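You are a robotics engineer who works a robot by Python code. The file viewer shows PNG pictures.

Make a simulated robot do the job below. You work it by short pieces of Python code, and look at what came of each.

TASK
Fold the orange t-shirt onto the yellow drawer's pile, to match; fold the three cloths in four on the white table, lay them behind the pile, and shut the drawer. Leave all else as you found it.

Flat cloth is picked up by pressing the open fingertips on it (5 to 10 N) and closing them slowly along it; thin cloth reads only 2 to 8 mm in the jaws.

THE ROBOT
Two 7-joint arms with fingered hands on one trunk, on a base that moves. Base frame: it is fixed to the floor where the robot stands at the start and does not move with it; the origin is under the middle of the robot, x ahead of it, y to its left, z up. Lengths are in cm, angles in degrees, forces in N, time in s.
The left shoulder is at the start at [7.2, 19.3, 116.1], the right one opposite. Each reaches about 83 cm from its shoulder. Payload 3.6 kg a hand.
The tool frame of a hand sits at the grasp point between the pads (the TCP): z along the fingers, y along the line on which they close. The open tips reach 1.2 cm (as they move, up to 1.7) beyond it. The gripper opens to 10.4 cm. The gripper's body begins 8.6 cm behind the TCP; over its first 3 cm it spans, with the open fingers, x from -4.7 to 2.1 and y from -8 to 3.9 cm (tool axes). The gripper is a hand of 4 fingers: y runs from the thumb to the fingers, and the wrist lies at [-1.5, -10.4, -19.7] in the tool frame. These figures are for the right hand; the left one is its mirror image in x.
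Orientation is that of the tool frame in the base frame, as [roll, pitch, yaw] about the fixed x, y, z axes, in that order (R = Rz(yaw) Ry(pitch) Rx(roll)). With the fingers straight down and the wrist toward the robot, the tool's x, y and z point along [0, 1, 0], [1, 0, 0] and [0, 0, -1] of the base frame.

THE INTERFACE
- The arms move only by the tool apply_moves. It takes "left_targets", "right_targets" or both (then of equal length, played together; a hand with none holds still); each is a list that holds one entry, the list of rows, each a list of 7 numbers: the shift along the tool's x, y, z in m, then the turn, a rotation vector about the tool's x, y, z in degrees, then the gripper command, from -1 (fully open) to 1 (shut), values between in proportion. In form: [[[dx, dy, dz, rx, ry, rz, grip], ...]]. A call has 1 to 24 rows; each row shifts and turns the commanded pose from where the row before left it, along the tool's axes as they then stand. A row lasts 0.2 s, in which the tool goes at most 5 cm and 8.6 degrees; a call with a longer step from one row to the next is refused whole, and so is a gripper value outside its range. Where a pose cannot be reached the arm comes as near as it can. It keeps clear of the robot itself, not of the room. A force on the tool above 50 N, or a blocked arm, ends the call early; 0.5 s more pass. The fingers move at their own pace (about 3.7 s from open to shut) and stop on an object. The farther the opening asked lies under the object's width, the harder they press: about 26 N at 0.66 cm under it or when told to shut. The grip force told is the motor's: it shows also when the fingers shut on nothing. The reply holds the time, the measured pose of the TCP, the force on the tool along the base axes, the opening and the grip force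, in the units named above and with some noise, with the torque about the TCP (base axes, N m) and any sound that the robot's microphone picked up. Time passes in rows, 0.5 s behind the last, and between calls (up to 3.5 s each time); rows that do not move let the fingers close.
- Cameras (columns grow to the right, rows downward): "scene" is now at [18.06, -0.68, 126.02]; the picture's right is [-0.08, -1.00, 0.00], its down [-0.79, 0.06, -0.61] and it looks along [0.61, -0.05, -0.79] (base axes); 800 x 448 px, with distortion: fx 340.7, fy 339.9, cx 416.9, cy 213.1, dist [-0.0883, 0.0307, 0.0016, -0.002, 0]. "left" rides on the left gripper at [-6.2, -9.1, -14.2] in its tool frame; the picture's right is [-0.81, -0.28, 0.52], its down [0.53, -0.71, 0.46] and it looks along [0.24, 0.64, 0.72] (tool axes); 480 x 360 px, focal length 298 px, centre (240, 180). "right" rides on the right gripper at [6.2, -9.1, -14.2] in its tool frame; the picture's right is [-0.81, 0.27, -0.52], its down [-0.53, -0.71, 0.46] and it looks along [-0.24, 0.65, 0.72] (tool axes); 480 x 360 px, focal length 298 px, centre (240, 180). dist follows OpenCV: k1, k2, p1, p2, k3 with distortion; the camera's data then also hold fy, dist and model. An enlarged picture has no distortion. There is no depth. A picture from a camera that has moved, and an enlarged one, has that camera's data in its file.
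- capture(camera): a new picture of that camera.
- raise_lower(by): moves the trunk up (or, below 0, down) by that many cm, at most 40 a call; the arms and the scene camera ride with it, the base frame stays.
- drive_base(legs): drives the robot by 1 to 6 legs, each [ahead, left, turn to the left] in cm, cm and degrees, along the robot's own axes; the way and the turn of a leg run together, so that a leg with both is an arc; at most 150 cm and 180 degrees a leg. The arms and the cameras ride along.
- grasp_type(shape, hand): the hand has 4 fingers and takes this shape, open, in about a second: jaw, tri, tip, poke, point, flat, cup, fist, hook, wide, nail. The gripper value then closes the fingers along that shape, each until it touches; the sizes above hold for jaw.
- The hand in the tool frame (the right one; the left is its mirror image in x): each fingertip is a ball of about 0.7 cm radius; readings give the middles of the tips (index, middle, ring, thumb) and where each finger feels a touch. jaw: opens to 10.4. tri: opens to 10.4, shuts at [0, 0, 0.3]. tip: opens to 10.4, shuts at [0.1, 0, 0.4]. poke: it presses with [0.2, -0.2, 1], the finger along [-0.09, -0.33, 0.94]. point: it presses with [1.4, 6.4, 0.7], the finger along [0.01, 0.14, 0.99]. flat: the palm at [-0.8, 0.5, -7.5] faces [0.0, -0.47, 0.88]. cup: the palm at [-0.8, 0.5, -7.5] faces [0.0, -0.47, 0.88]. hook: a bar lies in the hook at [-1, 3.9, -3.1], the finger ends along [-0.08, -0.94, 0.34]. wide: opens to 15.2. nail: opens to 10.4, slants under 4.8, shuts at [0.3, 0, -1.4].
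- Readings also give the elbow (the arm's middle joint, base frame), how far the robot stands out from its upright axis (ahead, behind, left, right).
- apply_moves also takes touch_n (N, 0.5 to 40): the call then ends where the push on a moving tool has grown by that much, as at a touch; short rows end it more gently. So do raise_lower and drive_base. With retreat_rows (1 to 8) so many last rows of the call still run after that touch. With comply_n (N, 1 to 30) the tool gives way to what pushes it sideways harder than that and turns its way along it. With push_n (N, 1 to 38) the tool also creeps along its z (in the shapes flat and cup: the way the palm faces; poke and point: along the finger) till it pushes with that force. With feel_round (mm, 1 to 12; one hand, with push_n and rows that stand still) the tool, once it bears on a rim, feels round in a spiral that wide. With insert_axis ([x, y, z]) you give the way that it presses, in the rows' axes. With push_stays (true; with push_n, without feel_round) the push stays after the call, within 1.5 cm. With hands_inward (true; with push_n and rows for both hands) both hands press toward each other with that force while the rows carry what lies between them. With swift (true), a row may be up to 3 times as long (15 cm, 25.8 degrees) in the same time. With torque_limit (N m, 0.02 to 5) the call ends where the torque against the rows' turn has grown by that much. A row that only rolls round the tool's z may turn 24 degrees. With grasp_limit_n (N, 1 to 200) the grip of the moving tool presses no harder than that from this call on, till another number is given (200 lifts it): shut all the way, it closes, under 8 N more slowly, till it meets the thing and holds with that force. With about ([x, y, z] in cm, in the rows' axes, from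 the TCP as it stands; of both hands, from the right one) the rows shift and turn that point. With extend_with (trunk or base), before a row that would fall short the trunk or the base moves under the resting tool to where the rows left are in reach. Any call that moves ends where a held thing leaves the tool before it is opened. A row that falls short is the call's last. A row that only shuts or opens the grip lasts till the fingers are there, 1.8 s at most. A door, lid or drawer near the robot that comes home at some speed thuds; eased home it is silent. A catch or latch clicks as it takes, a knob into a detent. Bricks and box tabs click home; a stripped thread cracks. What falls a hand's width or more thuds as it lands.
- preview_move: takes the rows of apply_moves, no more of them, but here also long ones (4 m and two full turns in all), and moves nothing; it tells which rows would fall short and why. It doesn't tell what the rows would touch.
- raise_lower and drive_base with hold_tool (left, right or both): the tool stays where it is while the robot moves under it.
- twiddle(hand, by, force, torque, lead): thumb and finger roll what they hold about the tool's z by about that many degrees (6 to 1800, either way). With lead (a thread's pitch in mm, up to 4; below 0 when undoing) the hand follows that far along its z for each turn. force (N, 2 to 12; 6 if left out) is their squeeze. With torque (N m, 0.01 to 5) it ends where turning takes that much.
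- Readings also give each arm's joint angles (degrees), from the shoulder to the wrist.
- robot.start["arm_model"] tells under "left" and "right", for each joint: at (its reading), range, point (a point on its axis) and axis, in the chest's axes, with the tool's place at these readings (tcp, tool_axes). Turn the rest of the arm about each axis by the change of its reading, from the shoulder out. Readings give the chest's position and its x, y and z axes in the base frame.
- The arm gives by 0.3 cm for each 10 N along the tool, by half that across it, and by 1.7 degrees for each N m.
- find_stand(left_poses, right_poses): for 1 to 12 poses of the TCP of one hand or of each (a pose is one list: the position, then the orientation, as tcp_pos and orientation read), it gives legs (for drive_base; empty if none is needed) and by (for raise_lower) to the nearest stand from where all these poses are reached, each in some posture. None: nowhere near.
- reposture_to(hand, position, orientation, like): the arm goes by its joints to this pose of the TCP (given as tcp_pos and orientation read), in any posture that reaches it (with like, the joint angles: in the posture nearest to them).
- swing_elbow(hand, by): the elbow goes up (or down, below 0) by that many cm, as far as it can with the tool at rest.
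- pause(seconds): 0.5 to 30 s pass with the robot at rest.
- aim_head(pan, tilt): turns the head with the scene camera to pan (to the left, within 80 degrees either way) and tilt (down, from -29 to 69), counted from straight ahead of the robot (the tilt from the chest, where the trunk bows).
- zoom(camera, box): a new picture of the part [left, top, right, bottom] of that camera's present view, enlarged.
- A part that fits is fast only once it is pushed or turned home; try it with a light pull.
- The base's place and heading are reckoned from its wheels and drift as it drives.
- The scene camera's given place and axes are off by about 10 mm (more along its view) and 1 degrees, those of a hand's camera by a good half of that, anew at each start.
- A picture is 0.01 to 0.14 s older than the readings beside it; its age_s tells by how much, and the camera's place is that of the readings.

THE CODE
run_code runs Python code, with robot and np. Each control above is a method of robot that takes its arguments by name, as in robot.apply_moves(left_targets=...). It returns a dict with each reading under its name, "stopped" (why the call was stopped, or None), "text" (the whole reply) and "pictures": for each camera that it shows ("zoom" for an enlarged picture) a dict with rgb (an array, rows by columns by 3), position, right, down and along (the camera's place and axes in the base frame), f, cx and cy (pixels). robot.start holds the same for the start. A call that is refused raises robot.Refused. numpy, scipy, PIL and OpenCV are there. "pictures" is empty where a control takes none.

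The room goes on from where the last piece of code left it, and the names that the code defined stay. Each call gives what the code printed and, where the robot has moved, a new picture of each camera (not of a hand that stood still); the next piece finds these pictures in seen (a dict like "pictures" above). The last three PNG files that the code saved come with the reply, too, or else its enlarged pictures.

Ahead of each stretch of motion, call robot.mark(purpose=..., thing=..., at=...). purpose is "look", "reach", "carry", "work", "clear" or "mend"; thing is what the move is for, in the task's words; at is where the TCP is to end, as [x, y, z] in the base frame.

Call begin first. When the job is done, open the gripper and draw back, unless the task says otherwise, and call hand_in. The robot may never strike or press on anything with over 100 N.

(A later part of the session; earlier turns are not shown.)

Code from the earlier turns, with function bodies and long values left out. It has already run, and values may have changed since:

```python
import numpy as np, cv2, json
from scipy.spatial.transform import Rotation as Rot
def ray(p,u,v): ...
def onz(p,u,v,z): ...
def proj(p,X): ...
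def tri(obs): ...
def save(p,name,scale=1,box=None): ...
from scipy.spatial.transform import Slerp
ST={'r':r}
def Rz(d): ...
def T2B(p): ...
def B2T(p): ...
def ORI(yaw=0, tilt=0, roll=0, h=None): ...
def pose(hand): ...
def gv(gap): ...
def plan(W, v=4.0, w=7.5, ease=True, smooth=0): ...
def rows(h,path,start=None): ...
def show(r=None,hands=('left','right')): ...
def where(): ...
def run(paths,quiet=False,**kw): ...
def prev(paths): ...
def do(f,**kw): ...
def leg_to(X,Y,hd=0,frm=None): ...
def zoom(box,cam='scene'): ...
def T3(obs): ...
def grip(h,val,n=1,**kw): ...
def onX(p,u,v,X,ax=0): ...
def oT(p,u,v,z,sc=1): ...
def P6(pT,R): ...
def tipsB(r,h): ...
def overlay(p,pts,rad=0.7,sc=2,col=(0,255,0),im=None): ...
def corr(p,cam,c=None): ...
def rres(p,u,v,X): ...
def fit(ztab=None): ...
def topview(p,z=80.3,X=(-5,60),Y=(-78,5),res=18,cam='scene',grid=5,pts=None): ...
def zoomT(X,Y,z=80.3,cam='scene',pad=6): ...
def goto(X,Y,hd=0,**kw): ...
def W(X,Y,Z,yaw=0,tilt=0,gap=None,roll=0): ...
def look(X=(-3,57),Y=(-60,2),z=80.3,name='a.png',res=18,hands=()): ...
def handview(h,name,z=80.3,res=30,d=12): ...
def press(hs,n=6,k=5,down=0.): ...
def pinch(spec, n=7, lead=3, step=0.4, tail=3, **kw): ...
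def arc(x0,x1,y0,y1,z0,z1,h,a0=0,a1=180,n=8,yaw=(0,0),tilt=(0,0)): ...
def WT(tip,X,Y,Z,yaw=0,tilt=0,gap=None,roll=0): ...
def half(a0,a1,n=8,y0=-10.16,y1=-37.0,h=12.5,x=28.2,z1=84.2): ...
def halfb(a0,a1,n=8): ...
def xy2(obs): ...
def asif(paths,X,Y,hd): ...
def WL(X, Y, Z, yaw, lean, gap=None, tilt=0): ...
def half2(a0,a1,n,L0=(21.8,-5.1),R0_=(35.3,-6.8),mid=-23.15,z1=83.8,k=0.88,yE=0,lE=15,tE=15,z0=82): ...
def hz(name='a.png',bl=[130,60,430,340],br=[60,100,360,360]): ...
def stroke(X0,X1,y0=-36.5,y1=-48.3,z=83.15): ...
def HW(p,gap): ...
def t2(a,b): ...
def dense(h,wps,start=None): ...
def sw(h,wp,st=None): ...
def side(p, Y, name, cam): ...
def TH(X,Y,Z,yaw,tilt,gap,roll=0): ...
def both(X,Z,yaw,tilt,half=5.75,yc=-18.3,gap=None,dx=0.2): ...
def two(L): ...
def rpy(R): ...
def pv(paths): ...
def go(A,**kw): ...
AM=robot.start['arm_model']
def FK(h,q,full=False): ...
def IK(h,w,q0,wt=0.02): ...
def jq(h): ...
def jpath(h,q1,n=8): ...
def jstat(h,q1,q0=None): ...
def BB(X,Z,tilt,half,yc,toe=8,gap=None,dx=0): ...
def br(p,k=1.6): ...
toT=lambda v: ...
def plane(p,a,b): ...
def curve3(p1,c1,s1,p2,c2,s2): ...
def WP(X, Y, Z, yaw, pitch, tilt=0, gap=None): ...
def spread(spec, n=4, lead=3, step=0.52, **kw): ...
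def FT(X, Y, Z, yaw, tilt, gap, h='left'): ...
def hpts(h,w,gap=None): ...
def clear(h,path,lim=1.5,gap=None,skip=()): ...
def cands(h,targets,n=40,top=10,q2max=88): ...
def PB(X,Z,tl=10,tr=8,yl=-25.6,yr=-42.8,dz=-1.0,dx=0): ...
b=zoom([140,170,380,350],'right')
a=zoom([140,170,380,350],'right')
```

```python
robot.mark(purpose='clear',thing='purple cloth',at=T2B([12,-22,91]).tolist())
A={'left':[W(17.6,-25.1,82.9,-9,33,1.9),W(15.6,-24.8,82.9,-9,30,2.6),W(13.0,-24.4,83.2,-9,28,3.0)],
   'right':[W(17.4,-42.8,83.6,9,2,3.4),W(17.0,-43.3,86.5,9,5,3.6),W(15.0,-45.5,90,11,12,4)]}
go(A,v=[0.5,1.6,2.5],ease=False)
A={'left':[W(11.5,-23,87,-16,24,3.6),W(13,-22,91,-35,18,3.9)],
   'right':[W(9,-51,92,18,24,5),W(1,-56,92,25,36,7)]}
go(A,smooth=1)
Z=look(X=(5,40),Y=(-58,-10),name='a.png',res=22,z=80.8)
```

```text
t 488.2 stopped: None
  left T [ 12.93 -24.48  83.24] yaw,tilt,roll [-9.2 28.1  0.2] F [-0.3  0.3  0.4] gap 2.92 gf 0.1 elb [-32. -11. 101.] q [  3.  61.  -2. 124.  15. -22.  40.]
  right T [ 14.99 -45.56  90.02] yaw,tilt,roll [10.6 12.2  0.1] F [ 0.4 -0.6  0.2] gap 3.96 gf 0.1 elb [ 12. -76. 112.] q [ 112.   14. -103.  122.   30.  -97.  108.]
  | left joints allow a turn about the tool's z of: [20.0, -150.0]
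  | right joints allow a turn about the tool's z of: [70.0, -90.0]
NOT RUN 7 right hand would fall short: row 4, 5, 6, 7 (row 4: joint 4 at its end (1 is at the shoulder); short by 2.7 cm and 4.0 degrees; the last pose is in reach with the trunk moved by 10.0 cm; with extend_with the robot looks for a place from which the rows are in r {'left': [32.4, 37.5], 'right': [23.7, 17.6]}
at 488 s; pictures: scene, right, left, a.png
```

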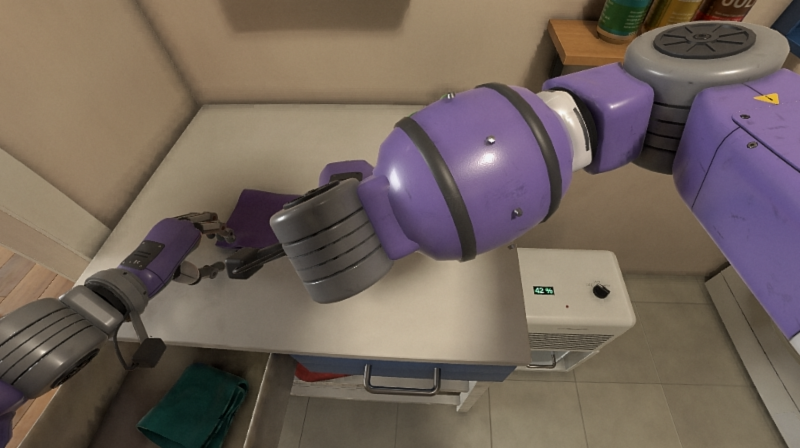

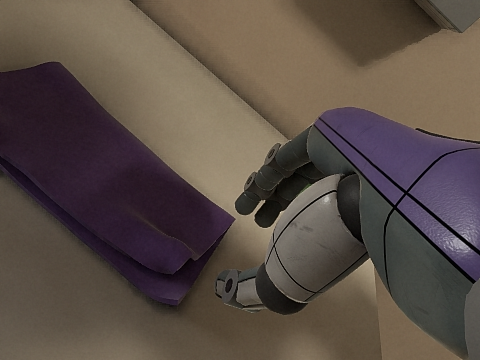

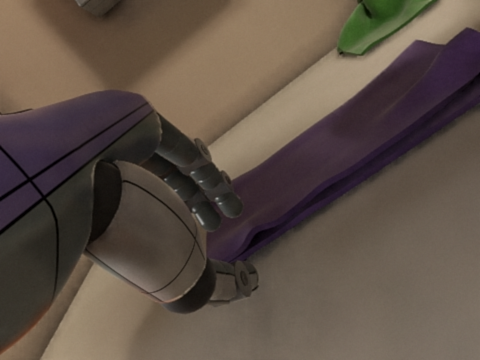

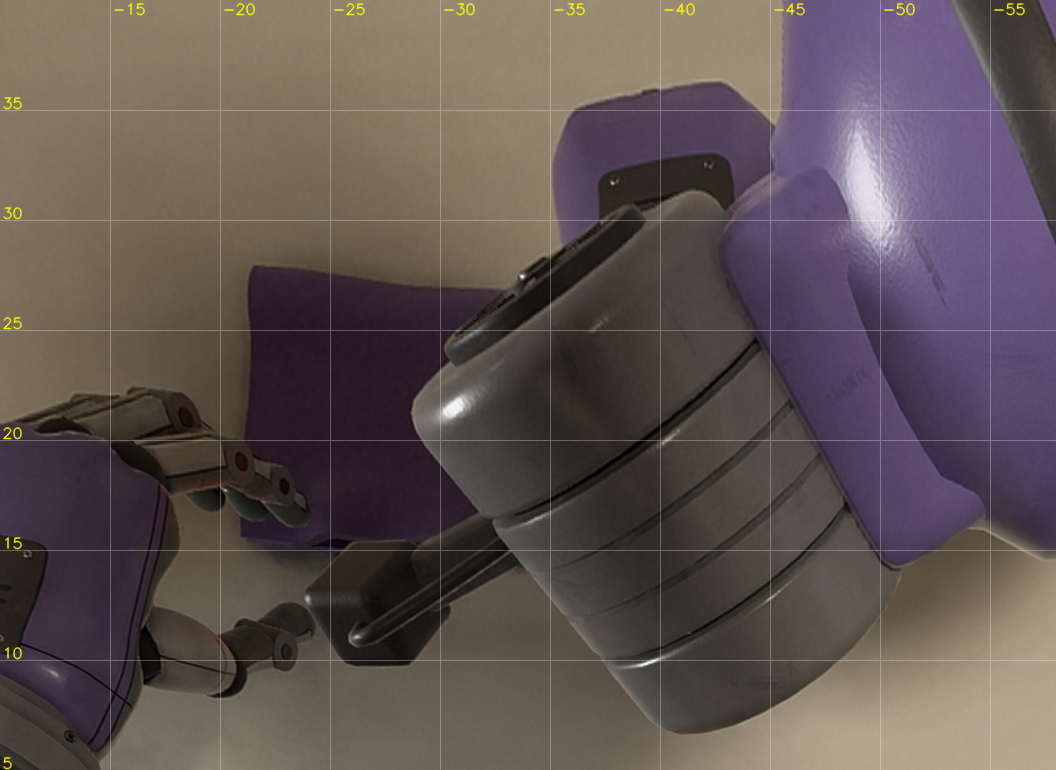

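```python
p=robot.capture(camera='right')['pictures']['right']
a=topview(p,81.0,(8,34),(-52,-16),28,cam='right',grid=2);save(np.clip(a*1.5,0,255).astype(np.uint8),'a.png')
p=robot.capture(camera='left')['pictures']['left']
a=topview(p,81.0,(8,34),(-52,-16),28,cam='left',grid=2);save(np.clip(a*1.5,0,255).astype(np.uint8),'b.png')
save(br(zoom([60,150,260,320],'right'),1.7),'c.png')
```

```text
at 488 s; pictures: a.png, b.png, c.png
```

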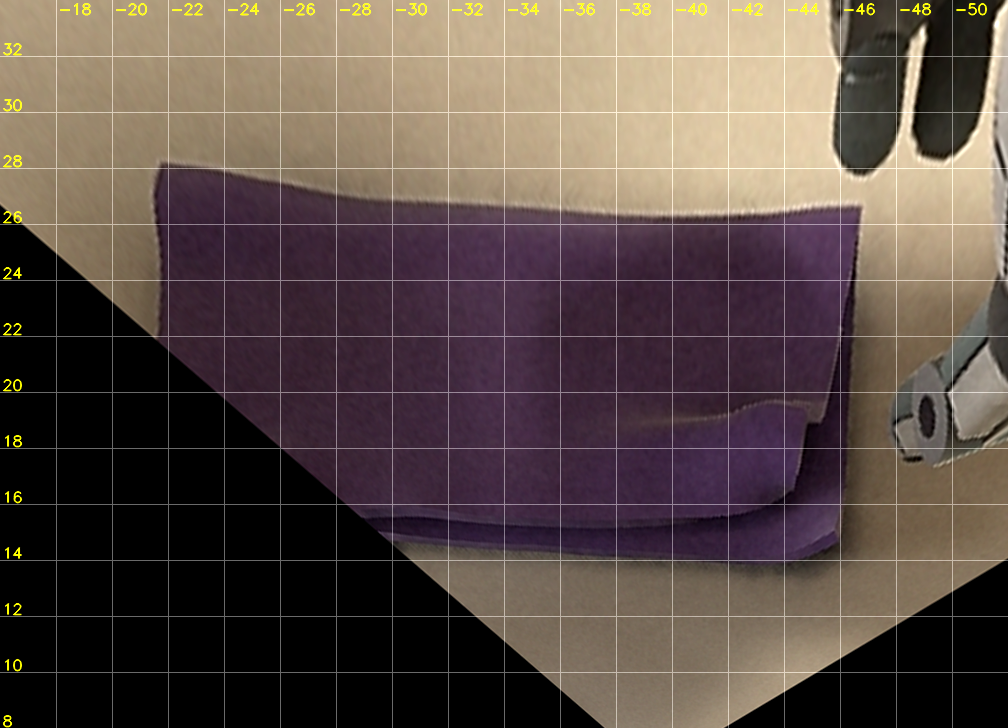

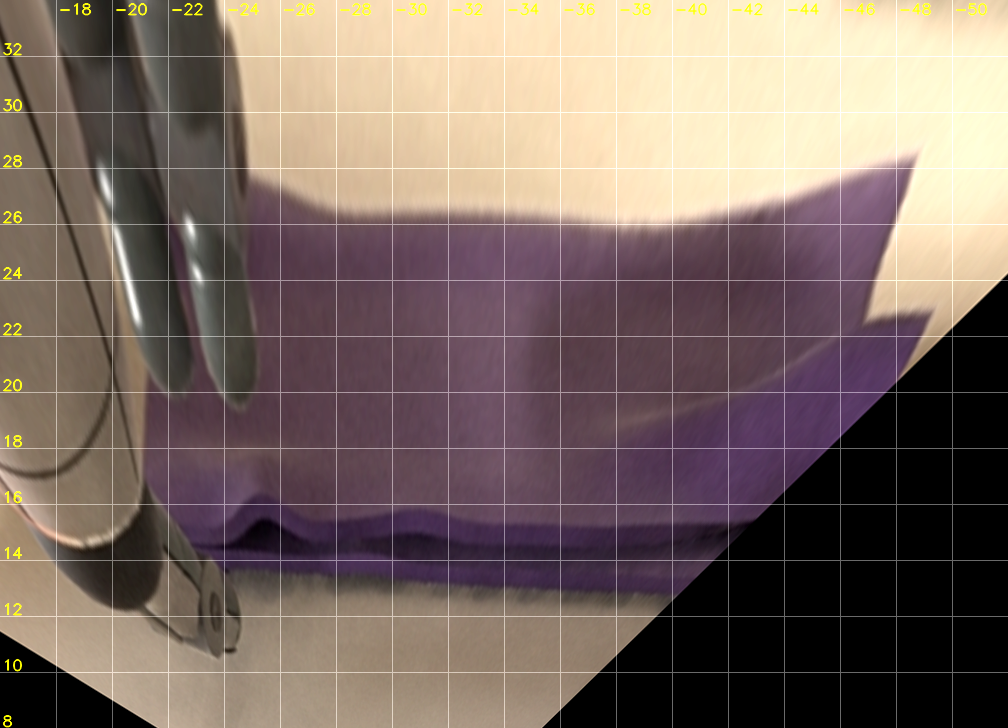

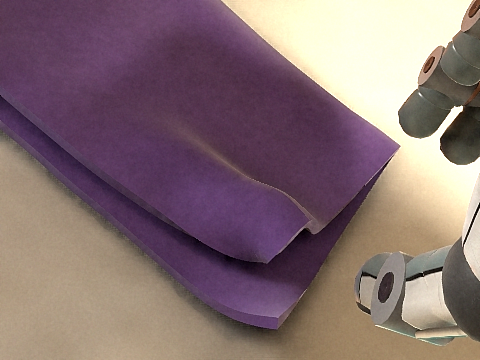

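```python
print(AM['left']['range'])
def chain(h,L,q=None,n=4):
    q=jq(h) if q is None else q;prev=None
    for w in L:
        if prev is not None:
            sl=Slerp([0,1],Rot.from_matrix([prev[1],w[1]]))
            for u in np.linspace(0,1,n+1)[1:-1]: q,e=IK(h,(prev[0]*(1-u)+w[0]*u,sl(u).as_matrix()),q)
        q,e=IK(h,w,q);prev=w
        print(np.round(B2T(w[0]),1),'q',np.round(q),'e',round(e,2),'elb',np.round(B2T(FK(h,q,True)[2][3])),'sw',sw(h,[w]))
    return q
L1=[W(13,-24.5,83.2,-9,28,3),W(13,-24.5,87,-20,22,3.5),W(18,-30,88,-65,8,4.2),W(20.2,-33.5,85,-93,0,4.4),W(20.2,-33.5,82.4,-93,0,4.4)]
L2=[W(20.2,-33.5,93,-85,3,0),W(17,-24,94,-25,10,0),W(14,-20,91.5,0,15,0),W(6,-20,85.5,0,35,0),W(-1,-20,82.3,0,50,0)]
L3=[W(-6,-20,86,0,45,0),W(-11,-19.5,86,0,35,0),W(-5,-19,77,0,30,0),W(-12.5,-19,69,0,25,0)]
chain('left',L1+L2+L3);
print(pv({'left':[(a,b,1.) for a,b,_ in L1+L2+L3]}))
```

```text
[[-66.0, 170.0], [-23.0, 147.0], [-147.0, 147.0], [2.0, 144.0], [-164.0, 164.0], [-115.0, 115.0], [-172.0, 172.0]]
[ 13.  -24.5  83.2] q [  3.  61.  -2. 124.  15. -22.  40.] e 0.0 elb [-32. -11. 101.] sw [33.2]
[ 13.  -24.5  87. ] q [  7.  86.  -7. 124.  32. -13.  42.] e 0.06 elb [-27.  -7. 113.] sw [33.4]
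[ 18. -30.  88.] q [-27. 142.  11.  96.  27.  35.  58.] e 0.04 elb [ -5. -16. 128.] sw [44.4]
[ 20.2 -33.5  85. ] q [-44. 146.  34.  79. -12.  51.  74.] e 0.07 elb [ -1. -18. 122.] sw [50.3]
[ 20.2 -33.5  82.4] q [-49. 146.  37.  76. -14.  50.  73.] e 0.0 elb [ -0. -18. 120.] sw [50.9]
[ 20.2 -33.5  93. ] q [-33. 141.  34.  86. -12.  51.  85.] e 0.01 elb [ -4. -16. 126.] sw [48.0]
[ 17. -24.  94.] q [ -3. 126.   1. 117.  -3.   2. 109.] e 0.04 elb [-16. -11. 130.] sw [36.5]
[ 14.  -20.   91.5] q [  4. 118.  -9. 129.  -1. -27. 113.] e 0.01 elb [-20.  -9. 128.] sw [31.3]
[  6.  -20.   85.5] q [ 14. 100. -47. 132. -63. -52. 140.] e 0.05 elb [-26.  -6. 119.] sw [29.9]
[ -1.  -20.   82.3] q [  5.  89. -58. 120. -91. -76. 149.] e 0.02 elb [-29.  -7. 113.] sw [34.8]
[ -6. -20.  86.] q [  0. 102. -65. 130. -91. -85. 150.] e 0.01 elb [-26.  -6. 119.] sw [30.4]
[-11.  -19.5  86. ] q [ -4. 109. -72. 134. -91. -87. 151.] e 0.0 elb [-24.  -7. 122.] sw [28.6]
[ -5. -19.  77.] q [  2.  94. -58. 123. -81. -63. 148.] e 0.01 elb [-28.  -6. 115.] sw [33.8]
[-12.5 -19.   69. ] q [ -1.  82. -63. 109. -89. -63. 151.] e 0.01 elb [-31.  -8. 110.] sw [39.6]
every row is in reach
at 488 s; pictures: scene
```

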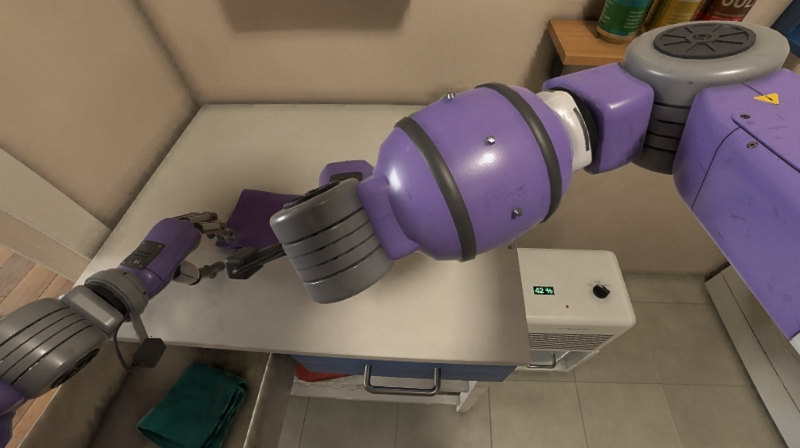

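```python
robot.mark(purpose='reach',thing='purple cloth',at=T2B([20.2,-33.5,82.4]).tolist())
A={'left':[W(13.8,-25,86.3,-17,24,3.4),W(18.5,-30.5,87.3,-58,9,4.1),W(20.2,-33.5,84.8,-93,0,4.4)],
   'right':[W(17,-49,91,8,14,4),W(24,-59,92,2,20,4),W(29,-66,92,-5,25,4)]}
go(A,smooth=1)
Z=look(X=(8,34),Y=(-52,-16),name='a.png',res=26,z=81.0,hands=('left',))
```

```text
t 491.4 stopped: None
  left T [ 20.19 -33.43  84.78] yaw,tilt,roll [-93.1  -0.2  -0.2] F [-0.4  0.4  0. ] gap 4.24 gf 0.1 elb [ -6. -16. 103.] q [ 84.  41. -54.  78.  98. -84. -74.]
  right T [ 29.05 -65.92  91.98] yaw,tilt,roll [-4.7 24.8  0.2] F [ 0.  -0.1  0.1] gap 3.96 gf 0.1 elb [  7. -93. 115.] q [ 117.   47. -110.  124.   14.  -83.  106.]
  | left joints allow a turn about the tool's z of: [110.0, -150.0]
  | right joints allow a turn about the tool's z of: [80.0, -70.0]
at 491 s; pictures: scene, right, left, a.png
```

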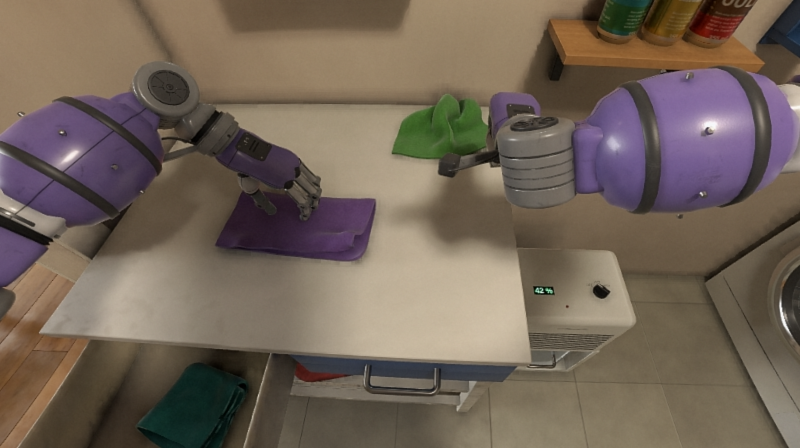

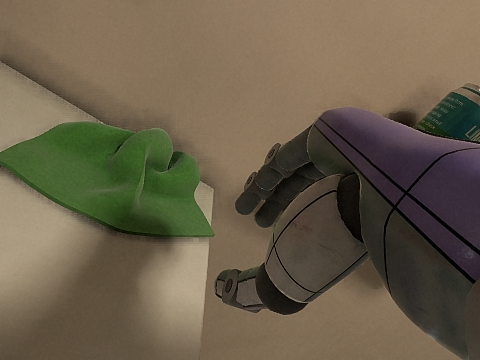

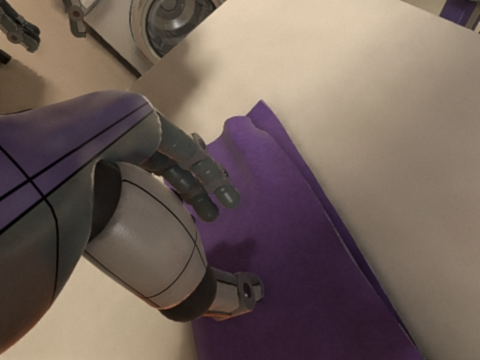

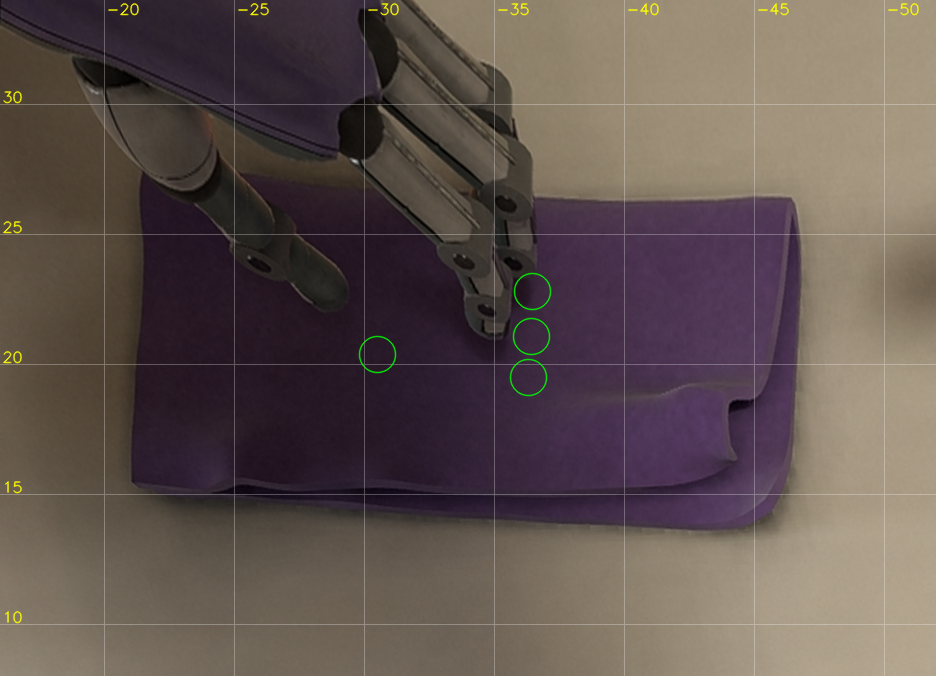

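```python
go({'left':[W(20.2,-33.55,82.3,-93,0,4.4)]},v=1.5,ease=False)
pinch({'left':(4.4,0.0)},n=6,lead=4,grasp_limit_n=16)
print(ST['r']['text'])
save(br(zoom([140,150,380,330],'left'),1.5),'a.png')
Z=look(X=(8,34),Y=(-52,-16),name='b.png',res=26,z=81.0,hands=('left',))
```

```text
t 492.3 stopped: None
  left T [ 20.26 -33.55  82.25] yaw,tilt,roll [-93.    0.3  -0.1] F [-0.4  0.3  0.1] gap 4.24 gf 0.0 elb [ -6. -17. 102.] q [ 82.  40. -54.  76.  97. -82. -77.]
  | left joints allow a turn about the tool's z of: [110.0, -220.0]
t 497.4 stopped: None
  left T [ 20.31 -33.69  81.66] yaw,tilt,roll [-93.    0.5   0.1] F [-0.2 -1.4  6.1] gap 1.52 gf 16.0 elb [ -6. -17. 102.] q [ 81.  40. -54.  75.  97. -82. -78.]
  | left_mean force: [0.09, -0.54, 5.14]
  | right_mean force: [0.13, -0.08, 0.09]
  | left joints allow a turn about the tool's z of: [110.0, -220.0]
time_s: 497.4
left_tcp_pos: [81.96, -0.23, 81.66]
left_orientation: [179.5, -0.1, 40.6]
left_force: [0.8, -1.2, 6.1]
left_mean force: [0.09, -0.54, 5.14]
left_ft_torque: [-0.04, -0.1, 0.01]
left_finger_gap: 1.52
left_grip_force: 16.0
left_shape: jaw
left_fingertips: [[-0.5, 1.23, 0.23], [1.12, 1.52, 0.29], [2.74, 1.01, 0.05], [-0.08, -0.71, 0.01]]
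left_joint angles: [81.2, 39.7, -54.3, 74.8, 97.2, -82.0, -77.5]
left_elbow: [51.3, -6.0, 102.1]
right_tcp_pos: [110.5, -17.6, 91.98]
right_orientation: [155.2, -0.2, 129.1]
right_force: [0.0, 0.0, 0.1]
right_mean force: [0.13, -0.08, 0.09]
right_ft_torque: [0.0, 0.0, 0.01]
right_finger_gap: 3.96
right_grip_force: 0.0
right_shape: jaw
right_fingertips: [[0.63, 2.71, 0.38], [-1.1, 2.65, 0.38], [-2.81, 2.8, 0.11], [-0.05, -2.75, 0.29]]
right_joint angles: [117.1, 46.8, -110.4, 123.6, 14.4, -83.3, 106.0]
right_elbow: [113.3, -52.5, 114.6]
left joints allow a turn about the tool's z of: [110.0, -220.0]
trunk travel left (down, up): [-39.6, 14.0]
robot x, y, heading: [62.67, -51.54, 51.8]
stands out: [60.0, 26.0, 45.0, 47.0]
chest position: [66.31, -47.32, 117.2]
chest axes: [[0.545, 0.6887, -0.4781], [-0.7841, 0.6206, 0.0002], [0.2969, 0.3748, 0.8783]]
head pan, tilt: [-5.1, 52.1]
at 497 s; pictures: scene, left, a.png, b.png
```

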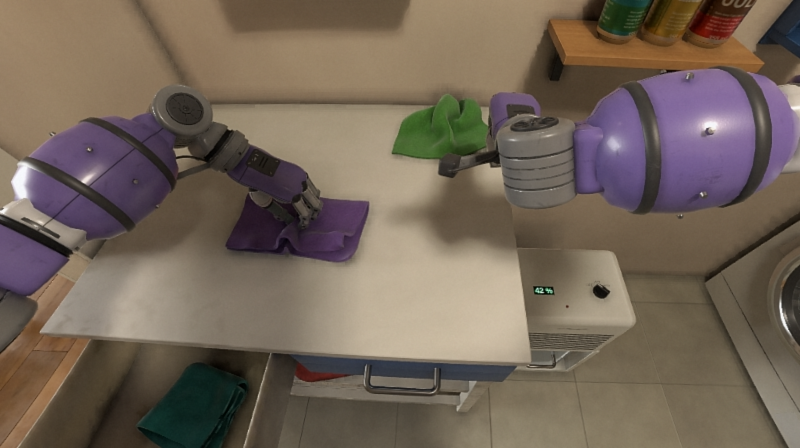

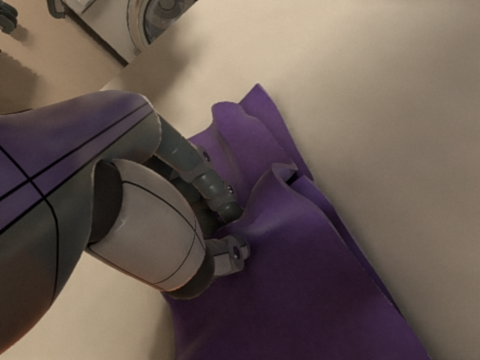

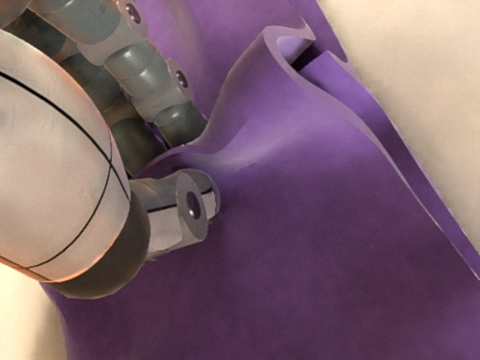

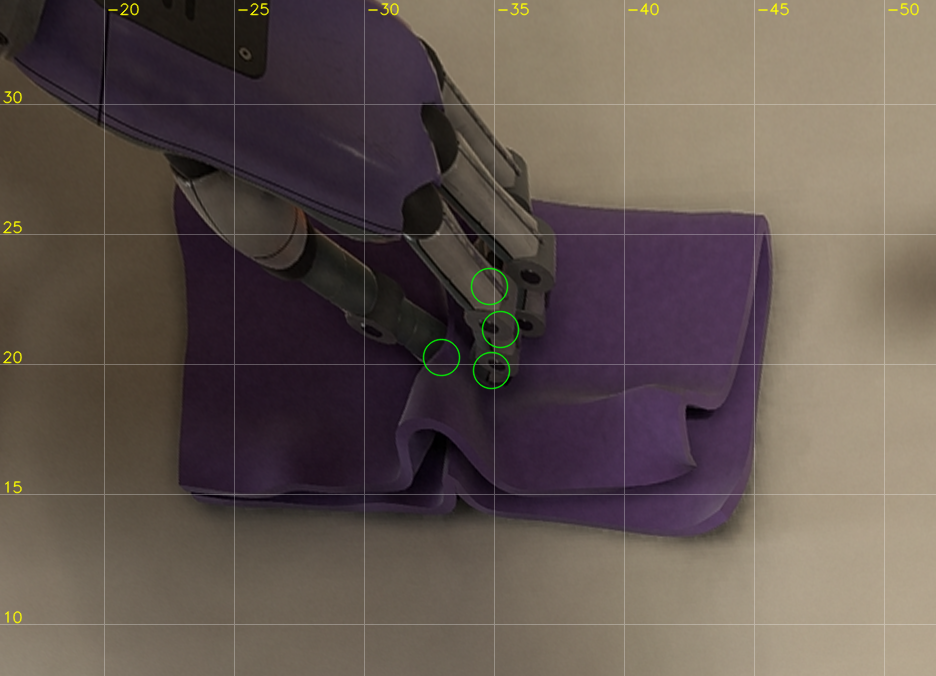

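```python
robot.mark(purpose='work',thing='purple cloth',at=T2B([-1,-19,82.3]).tolist())
go({'left':[W(20.2,-33.6,86.5,-93,0)]},v=1.2)
save(br(zoom([200,150,420,290]),1.5),'a.png')
```

```text
t 498.9 stopped: None
  left T [ 20.15 -33.51  86.23] yaw,tilt,roll [-93.   -0.2  -0.1] F [-0.4  0.1 -0.2] gap 1.24 gf 15.4 elb [ -6. -16. 104.] q [ 84.  42. -53.  80.  98. -86. -72.]
  | left joints allow a turn about the tool's z of: [110.0, -220.0]
at 499 s; pictures: scene, left, a.png
```

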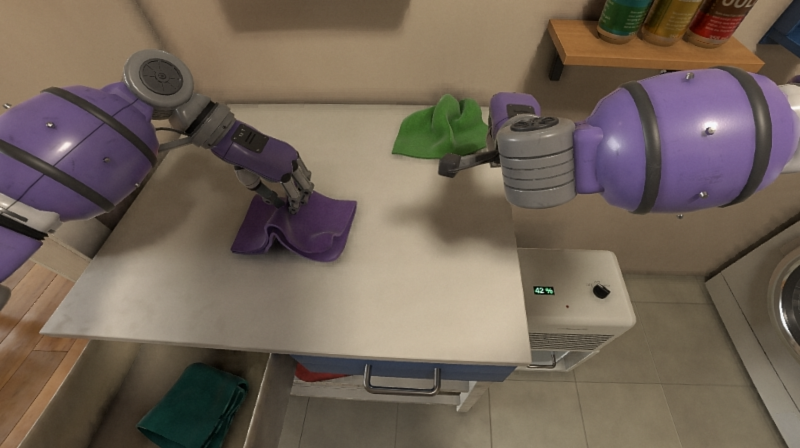

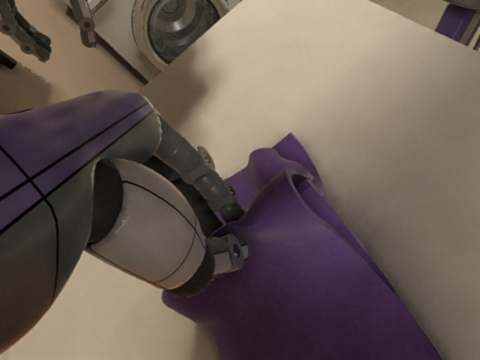

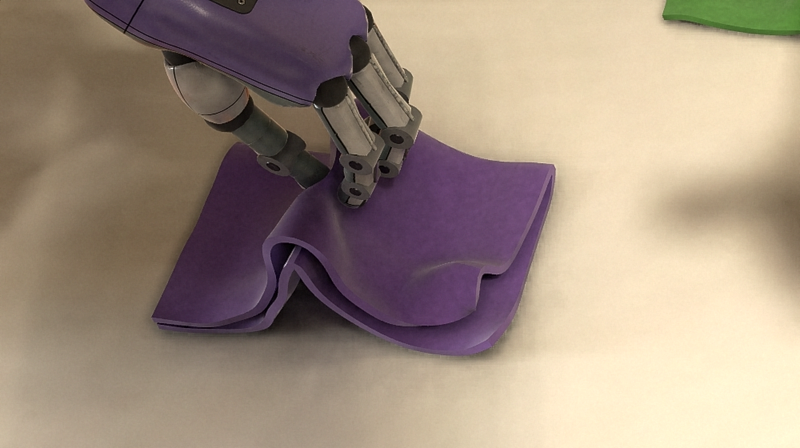

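```python
go({'left':[W(20.2,-33.3,91,-90,0),W(20,-30,94,-68,3),W(19.5,-25,94.5,-35,7),W(18.5,-22.5,93.5,-10,10)]},v=2.0,w=6,smooth=1)
save(br(zoom([130,100,400,290]),1.4),'a.png')
```

```text
t 503.1 stopped: None
  left T [ 18.53 -22.52  93.49] yaw,tilt,roll [-9.7 10.1  0.2] F [-0.2  0.1 -0.5] gap 0.64 gf 16.4 elb [-21.  -7. 110.] q [ 66.  76. -42. 119.  60. -49.  27.]
  | left joints allow a turn about the tool's z of: [190.0, -140.0]
at 503 s; pictures: scene, left, a.png
```

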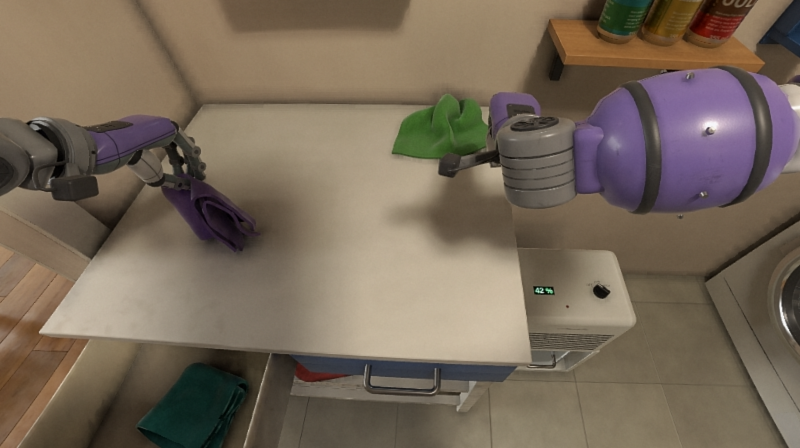

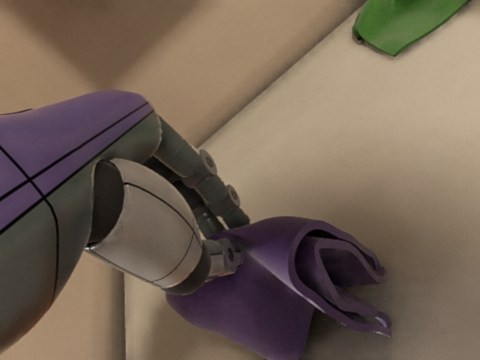

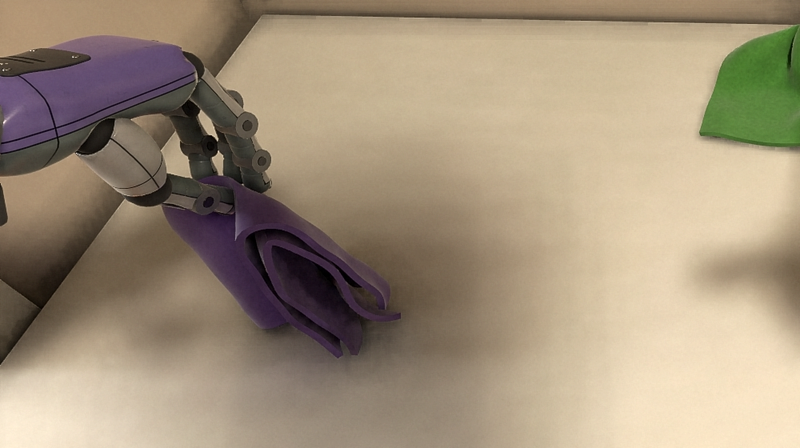

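```python
go({'left':[W(14.5,-21.8,90.3,-10,17),W(9.5,-20.9,86.6,-10,28),W(4.5,-20,83.9,-10,38),W(0.5,-19.3,82.8,-10,45)]},v=2.0,w=6,smooth=1)
Z=look(X=(-8,22),Y=(-36,-4),name='a.png',res=26,z=81.5,hands=('left',))
save(br(zoom([40,220,300,400]),1.3),'b.png')
```

```text
t 507.1 stopped: None
  left T [  0.43 -19.29  82.84] yaw,tilt,roll [-10.   44.8  -0.4] F [0.1 0.3 0.3] gap 0.48 gf 16.2 elb [-29.  -7. 116.] q [ 51.  95. -96. 118. -99. -61. 161.]
  | left joints allow a turn about the tool's z of: [70.0, -60.0]
at 507 s; pictures: scene, left, a.png, b.png
```

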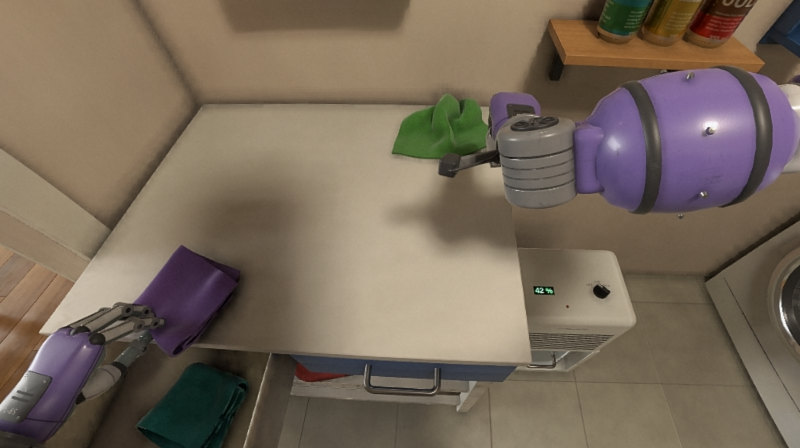

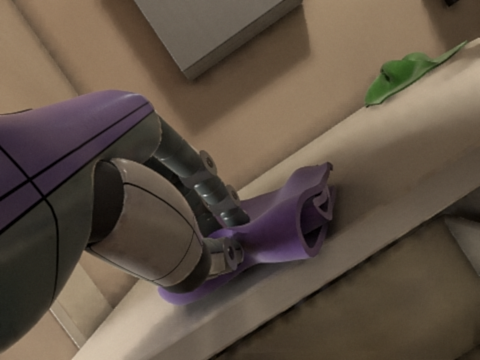

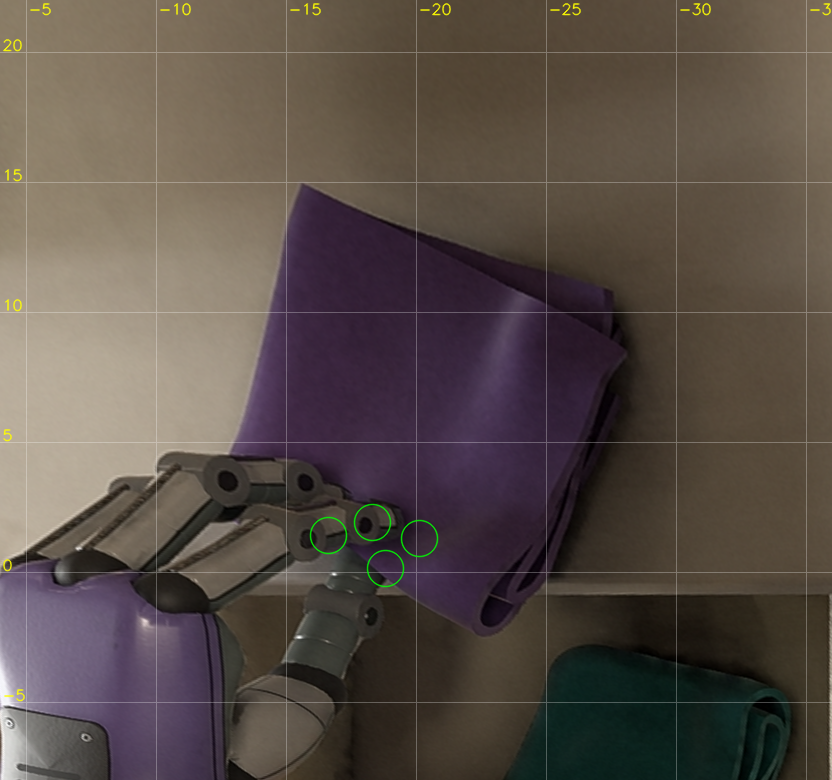

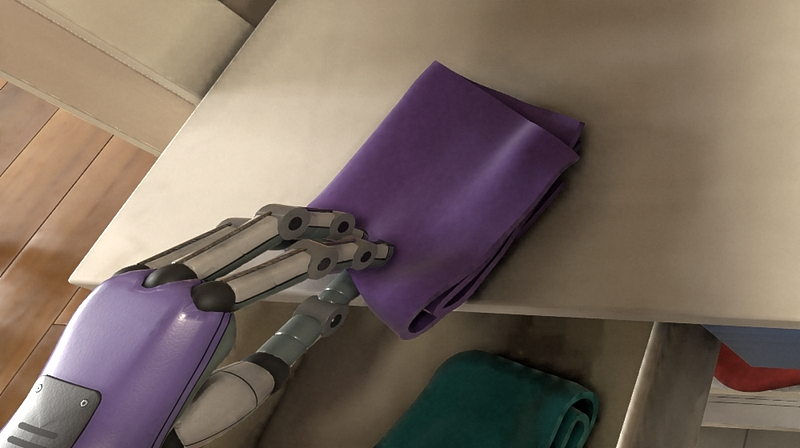

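```python
r=go({'left':[W(-1.2,-19.2,82.5,-3,47),W(-2.8,-19.0,82.2,3,50)]},v=1.2,w=4)
if r:
    robot.mark(purpose='clear',thing='purple cloth',at=T2B([-2.2,-19,81.4]).tolist())
    go({'left':[TH(-3.7,-19,80.4,2,51,2.2),TH(-3.6,-19,78.9,0,53,4.2),TH(-3.0,-19,78.2,0,55,5.6)]},v=0.35,w=2,ease=False)
    Z=look(X=(-10,18),Y=(-36,-4),name='a.png',res=26,z=81.5,hands=('left',))
    save(br(zoom([40,240,300,420]),1.3),'b.png')
    save(br(zoom([140,150,380,330],'left'),1.5),'c.png')
    print([B2T(q) for q in tipsB(ST['r'],'left')])
```

```text
t 508.7 stopped: None
  left T [ -2.73 -18.95  82.14] yaw,tilt,roll [ 2.5 50.4  0.6] F [0.3 0.1 0.7] gap 0.44 gf 15.8 elb [-28.  -7. 113.] q [  45.   89. -102.  120.  -90.  -81.  149.]
  | left joints allow a turn about the tool's z of: [190.0, -50.0]
t 510.4 stopped: None
  left T [ -1.17 -19.02  81.21] yaw,tilt,roll [ 0.2 55.  -0. ] F [-0.5  0.3  0.3] gap 5.16 gf 0.0 elb [-28.  -7. 111.] q [  46.   85. -101.  113.  -94.  -83.  153.]
  | left joints allow a turn about the tool's z of: [200.0, -40.0]
[array([  1.18, -19.6 ,  83.9 ]), array([  1.07, -17.91,  83.76]), array([  0.83, -16.26,  84.06]), array([ -2.9 , -19.01,  78.06])]
at 510 s; pictures: scene, left, a.png, b.png, c.png
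```

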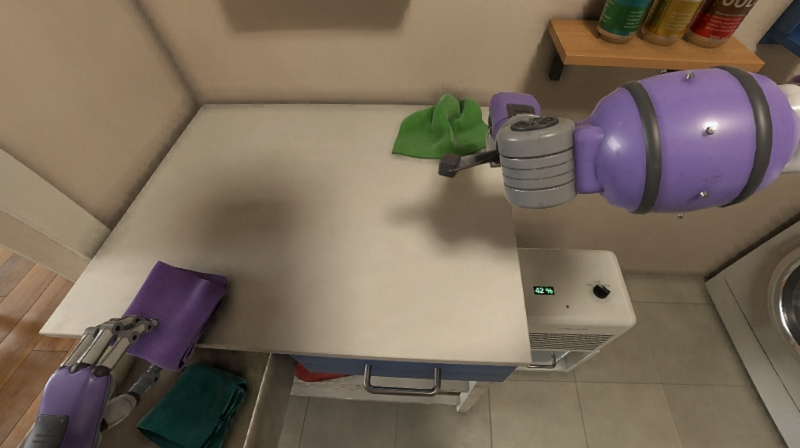

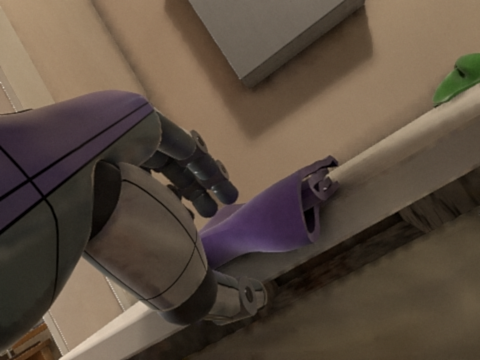

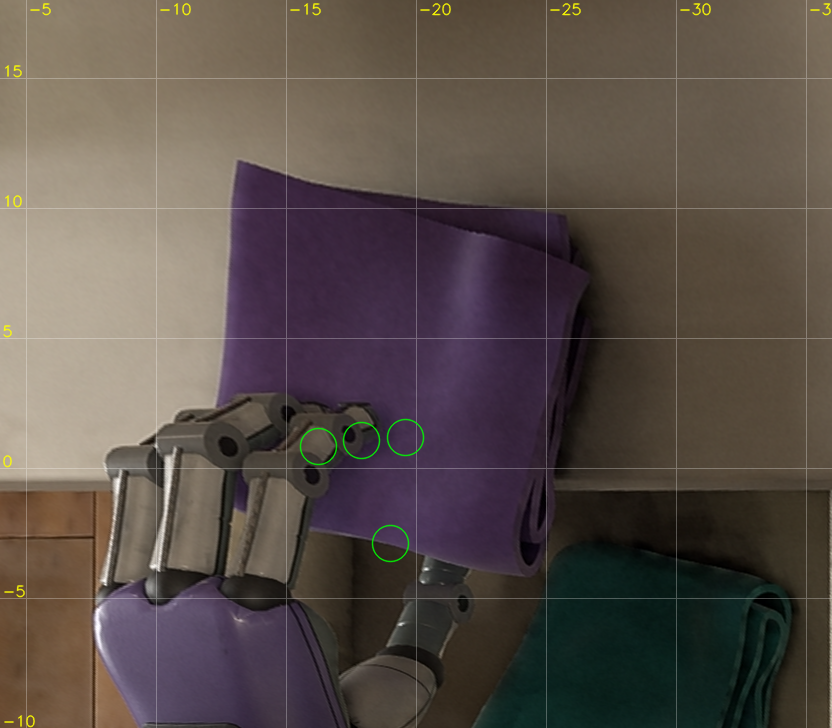

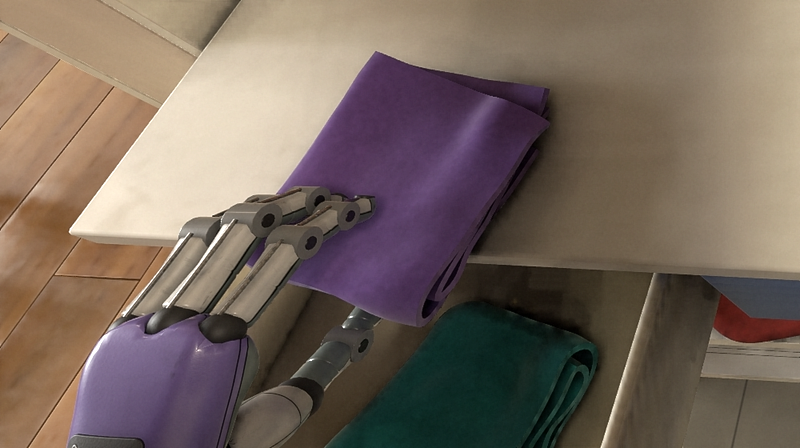

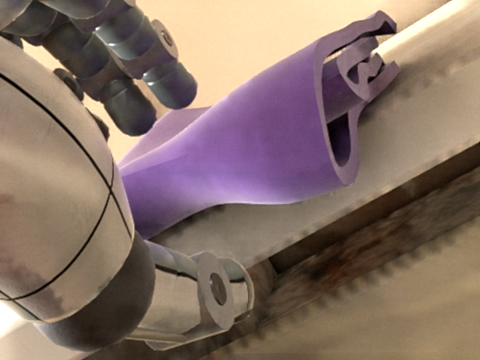

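```python
def FH(F,T,Y,yaw=0):
    d=np.hypot(F[0]-T[0],F[1]-T[1]);return TH(T[0],Y,T[1],yaw,np.degrees(np.arctan2(F[1]-T[1],F[0]-T[0]))+np.degrees(0.13/d),d-1.44)
robot.mark(purpose='reach',thing='purple cloth',at=T2B([-0.6,-19.8,81.2]).tolist())
L=[FH((3.6,83.5),(-1.6,78.2),-19.8),FH((3.6,82.2),(-1.6,78.2),-19.8)]
print(clear('left',L,1.0))
r=go({'left':L},v=0.9,w=4,ease=False,touch_n=8)
print([B2T(q) for q in tipsB(ST['r'],'left')])
save(br(zoom([140,150,380,330],'left'),1.5),'c.png')
```

```text
{('th', 'top'): (0.5, 1)}
t 512.1 stopped: None
  left T [  0.81 -19.85  80.51] yaw,tilt,roll [ 0.3 38.6 -0.5] F [-0.4  0.5  1.3] gap 5.12 gf 0.1 elb [-28.  -7. 114.] q [ 50.  92. -96. 124. -80. -60. 146.]
  | left joints allow a turn about the tool's z of: [70.0, -80.0]
[array([  3.53, -20.5 ,  82.19]), array([  3.69, -18.74,  82.31]), array([  3.47, -17.03,  82.65]), array([ -1.64, -19.78,  78.19])]
at 512 s; pictures: scene, left, c.png
```

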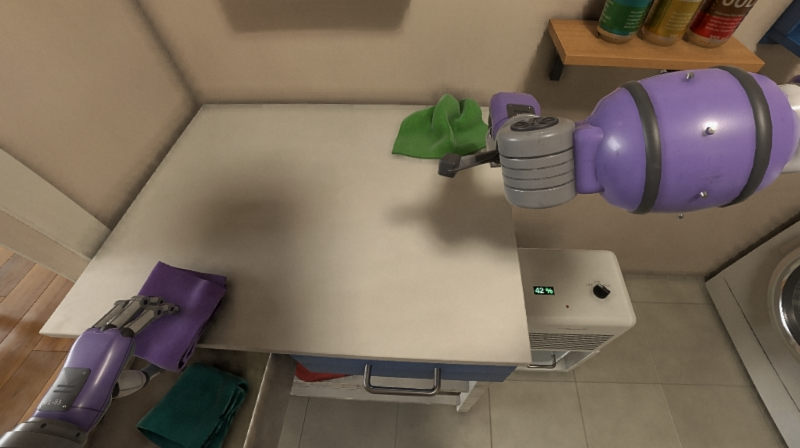

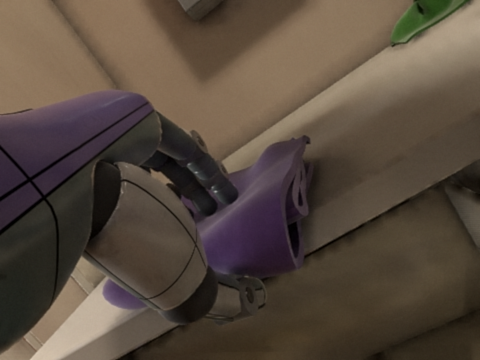

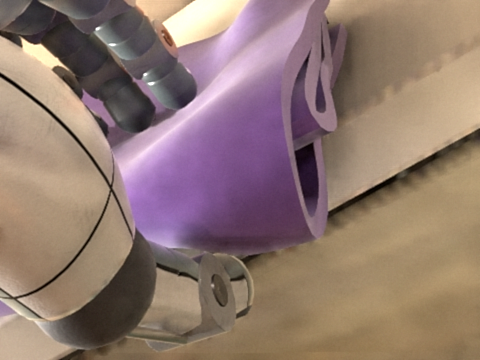

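```python
L=[FH((3.4,82.1),(-1.6,78.1),-19.8),FH((2,82.08),(-1.65,78.1),-19.8),FH((0.6,82.08),(-1.7,78.3),-19.8)]
r=go({'left':L},v=0.7,w=3.5,ease=False,touch_n=10)
print([B2T(q) for q in tipsB(ST['r'],'left')])
save(br(zoom([140,150,380,330],'left'),1.5),'b.png')
if r and not r['stopped']:
    w=FH((0.3,82.35),(-1.45,79.95),-19.8)
    r=go({'left':[w]},v=0.25,w=2.5,ease=False,grasp_limit_n=16)
    grip('left',1.0,3,grasp_limit_n=16)
    print([B2T(q) for q in tipsB(ST['r'],'left')])
    save(br(zoom([140,150,380,330],'left'),1.5),'c.png')
    Z=look(X=(-12,16),Y=(-36,-4),name='a.png',res=26,z=81.5,hands=('left',))
```

```text
t 514.0 stopped: None
  left T [ -0.78 -19.81  80.38] yaw,tilt,roll [-0.8 60.7  0.8] F [1.  0.9 3.1] gap 2.62 gf 2.7 elb [-27.  -8. 108.] q [ 43.  79. -99. 107. -97. -89. 152.]
  | left joints allow a turn about the tool's z of: [180.0, -40.0]
[array([  0.55, -20.41,  81.92]), array([  0.55, -18.76,  82.  ]), array([  0.28, -17.02,  81.99]), array([ -1.27, -19.91,  79.22])]
t 515.7 stopped: None
  left T [ -0.91 -19.83  81.23] yaw,tilt,roll [ 0.  56.2 -0.2] F [-0.1  0.6  1.1] gap 1.82 gf 15.4 elb [-27.  -7. 110.] q [ 44.  83. -99. 113. -95. -84. 152.]
  | left joints allow a turn about the tool's z of: [200.0, -50.0]
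t 516.5 stopped: None
  left T [ -0.9  -19.84  81.28] yaw,tilt,roll [-0.1 56.3 -0.2] F [0.1 0.4 1.6] gap 1.54 gf 16.1 elb [-27.  -7. 110.] q [ 44.  83. -99. 113. -95. -84. 152.]
  | left_mean force: [-0.39, 0.29, 1.52]
  | right_mean force: [-0.03, -0.13, 0.08]
  | left joints allow a turn about the tool's z of: [200.0, -50.0]
[array([  0.37, -20.39,  82.34]), array([  0.19, -18.74,  82.44]), array([ -0.12, -17.01,  82.32]), array([ -1.2 , -19.76,  80.61])]
at 516 s; pictures: scene, left, b.png, c.png, a.png
```

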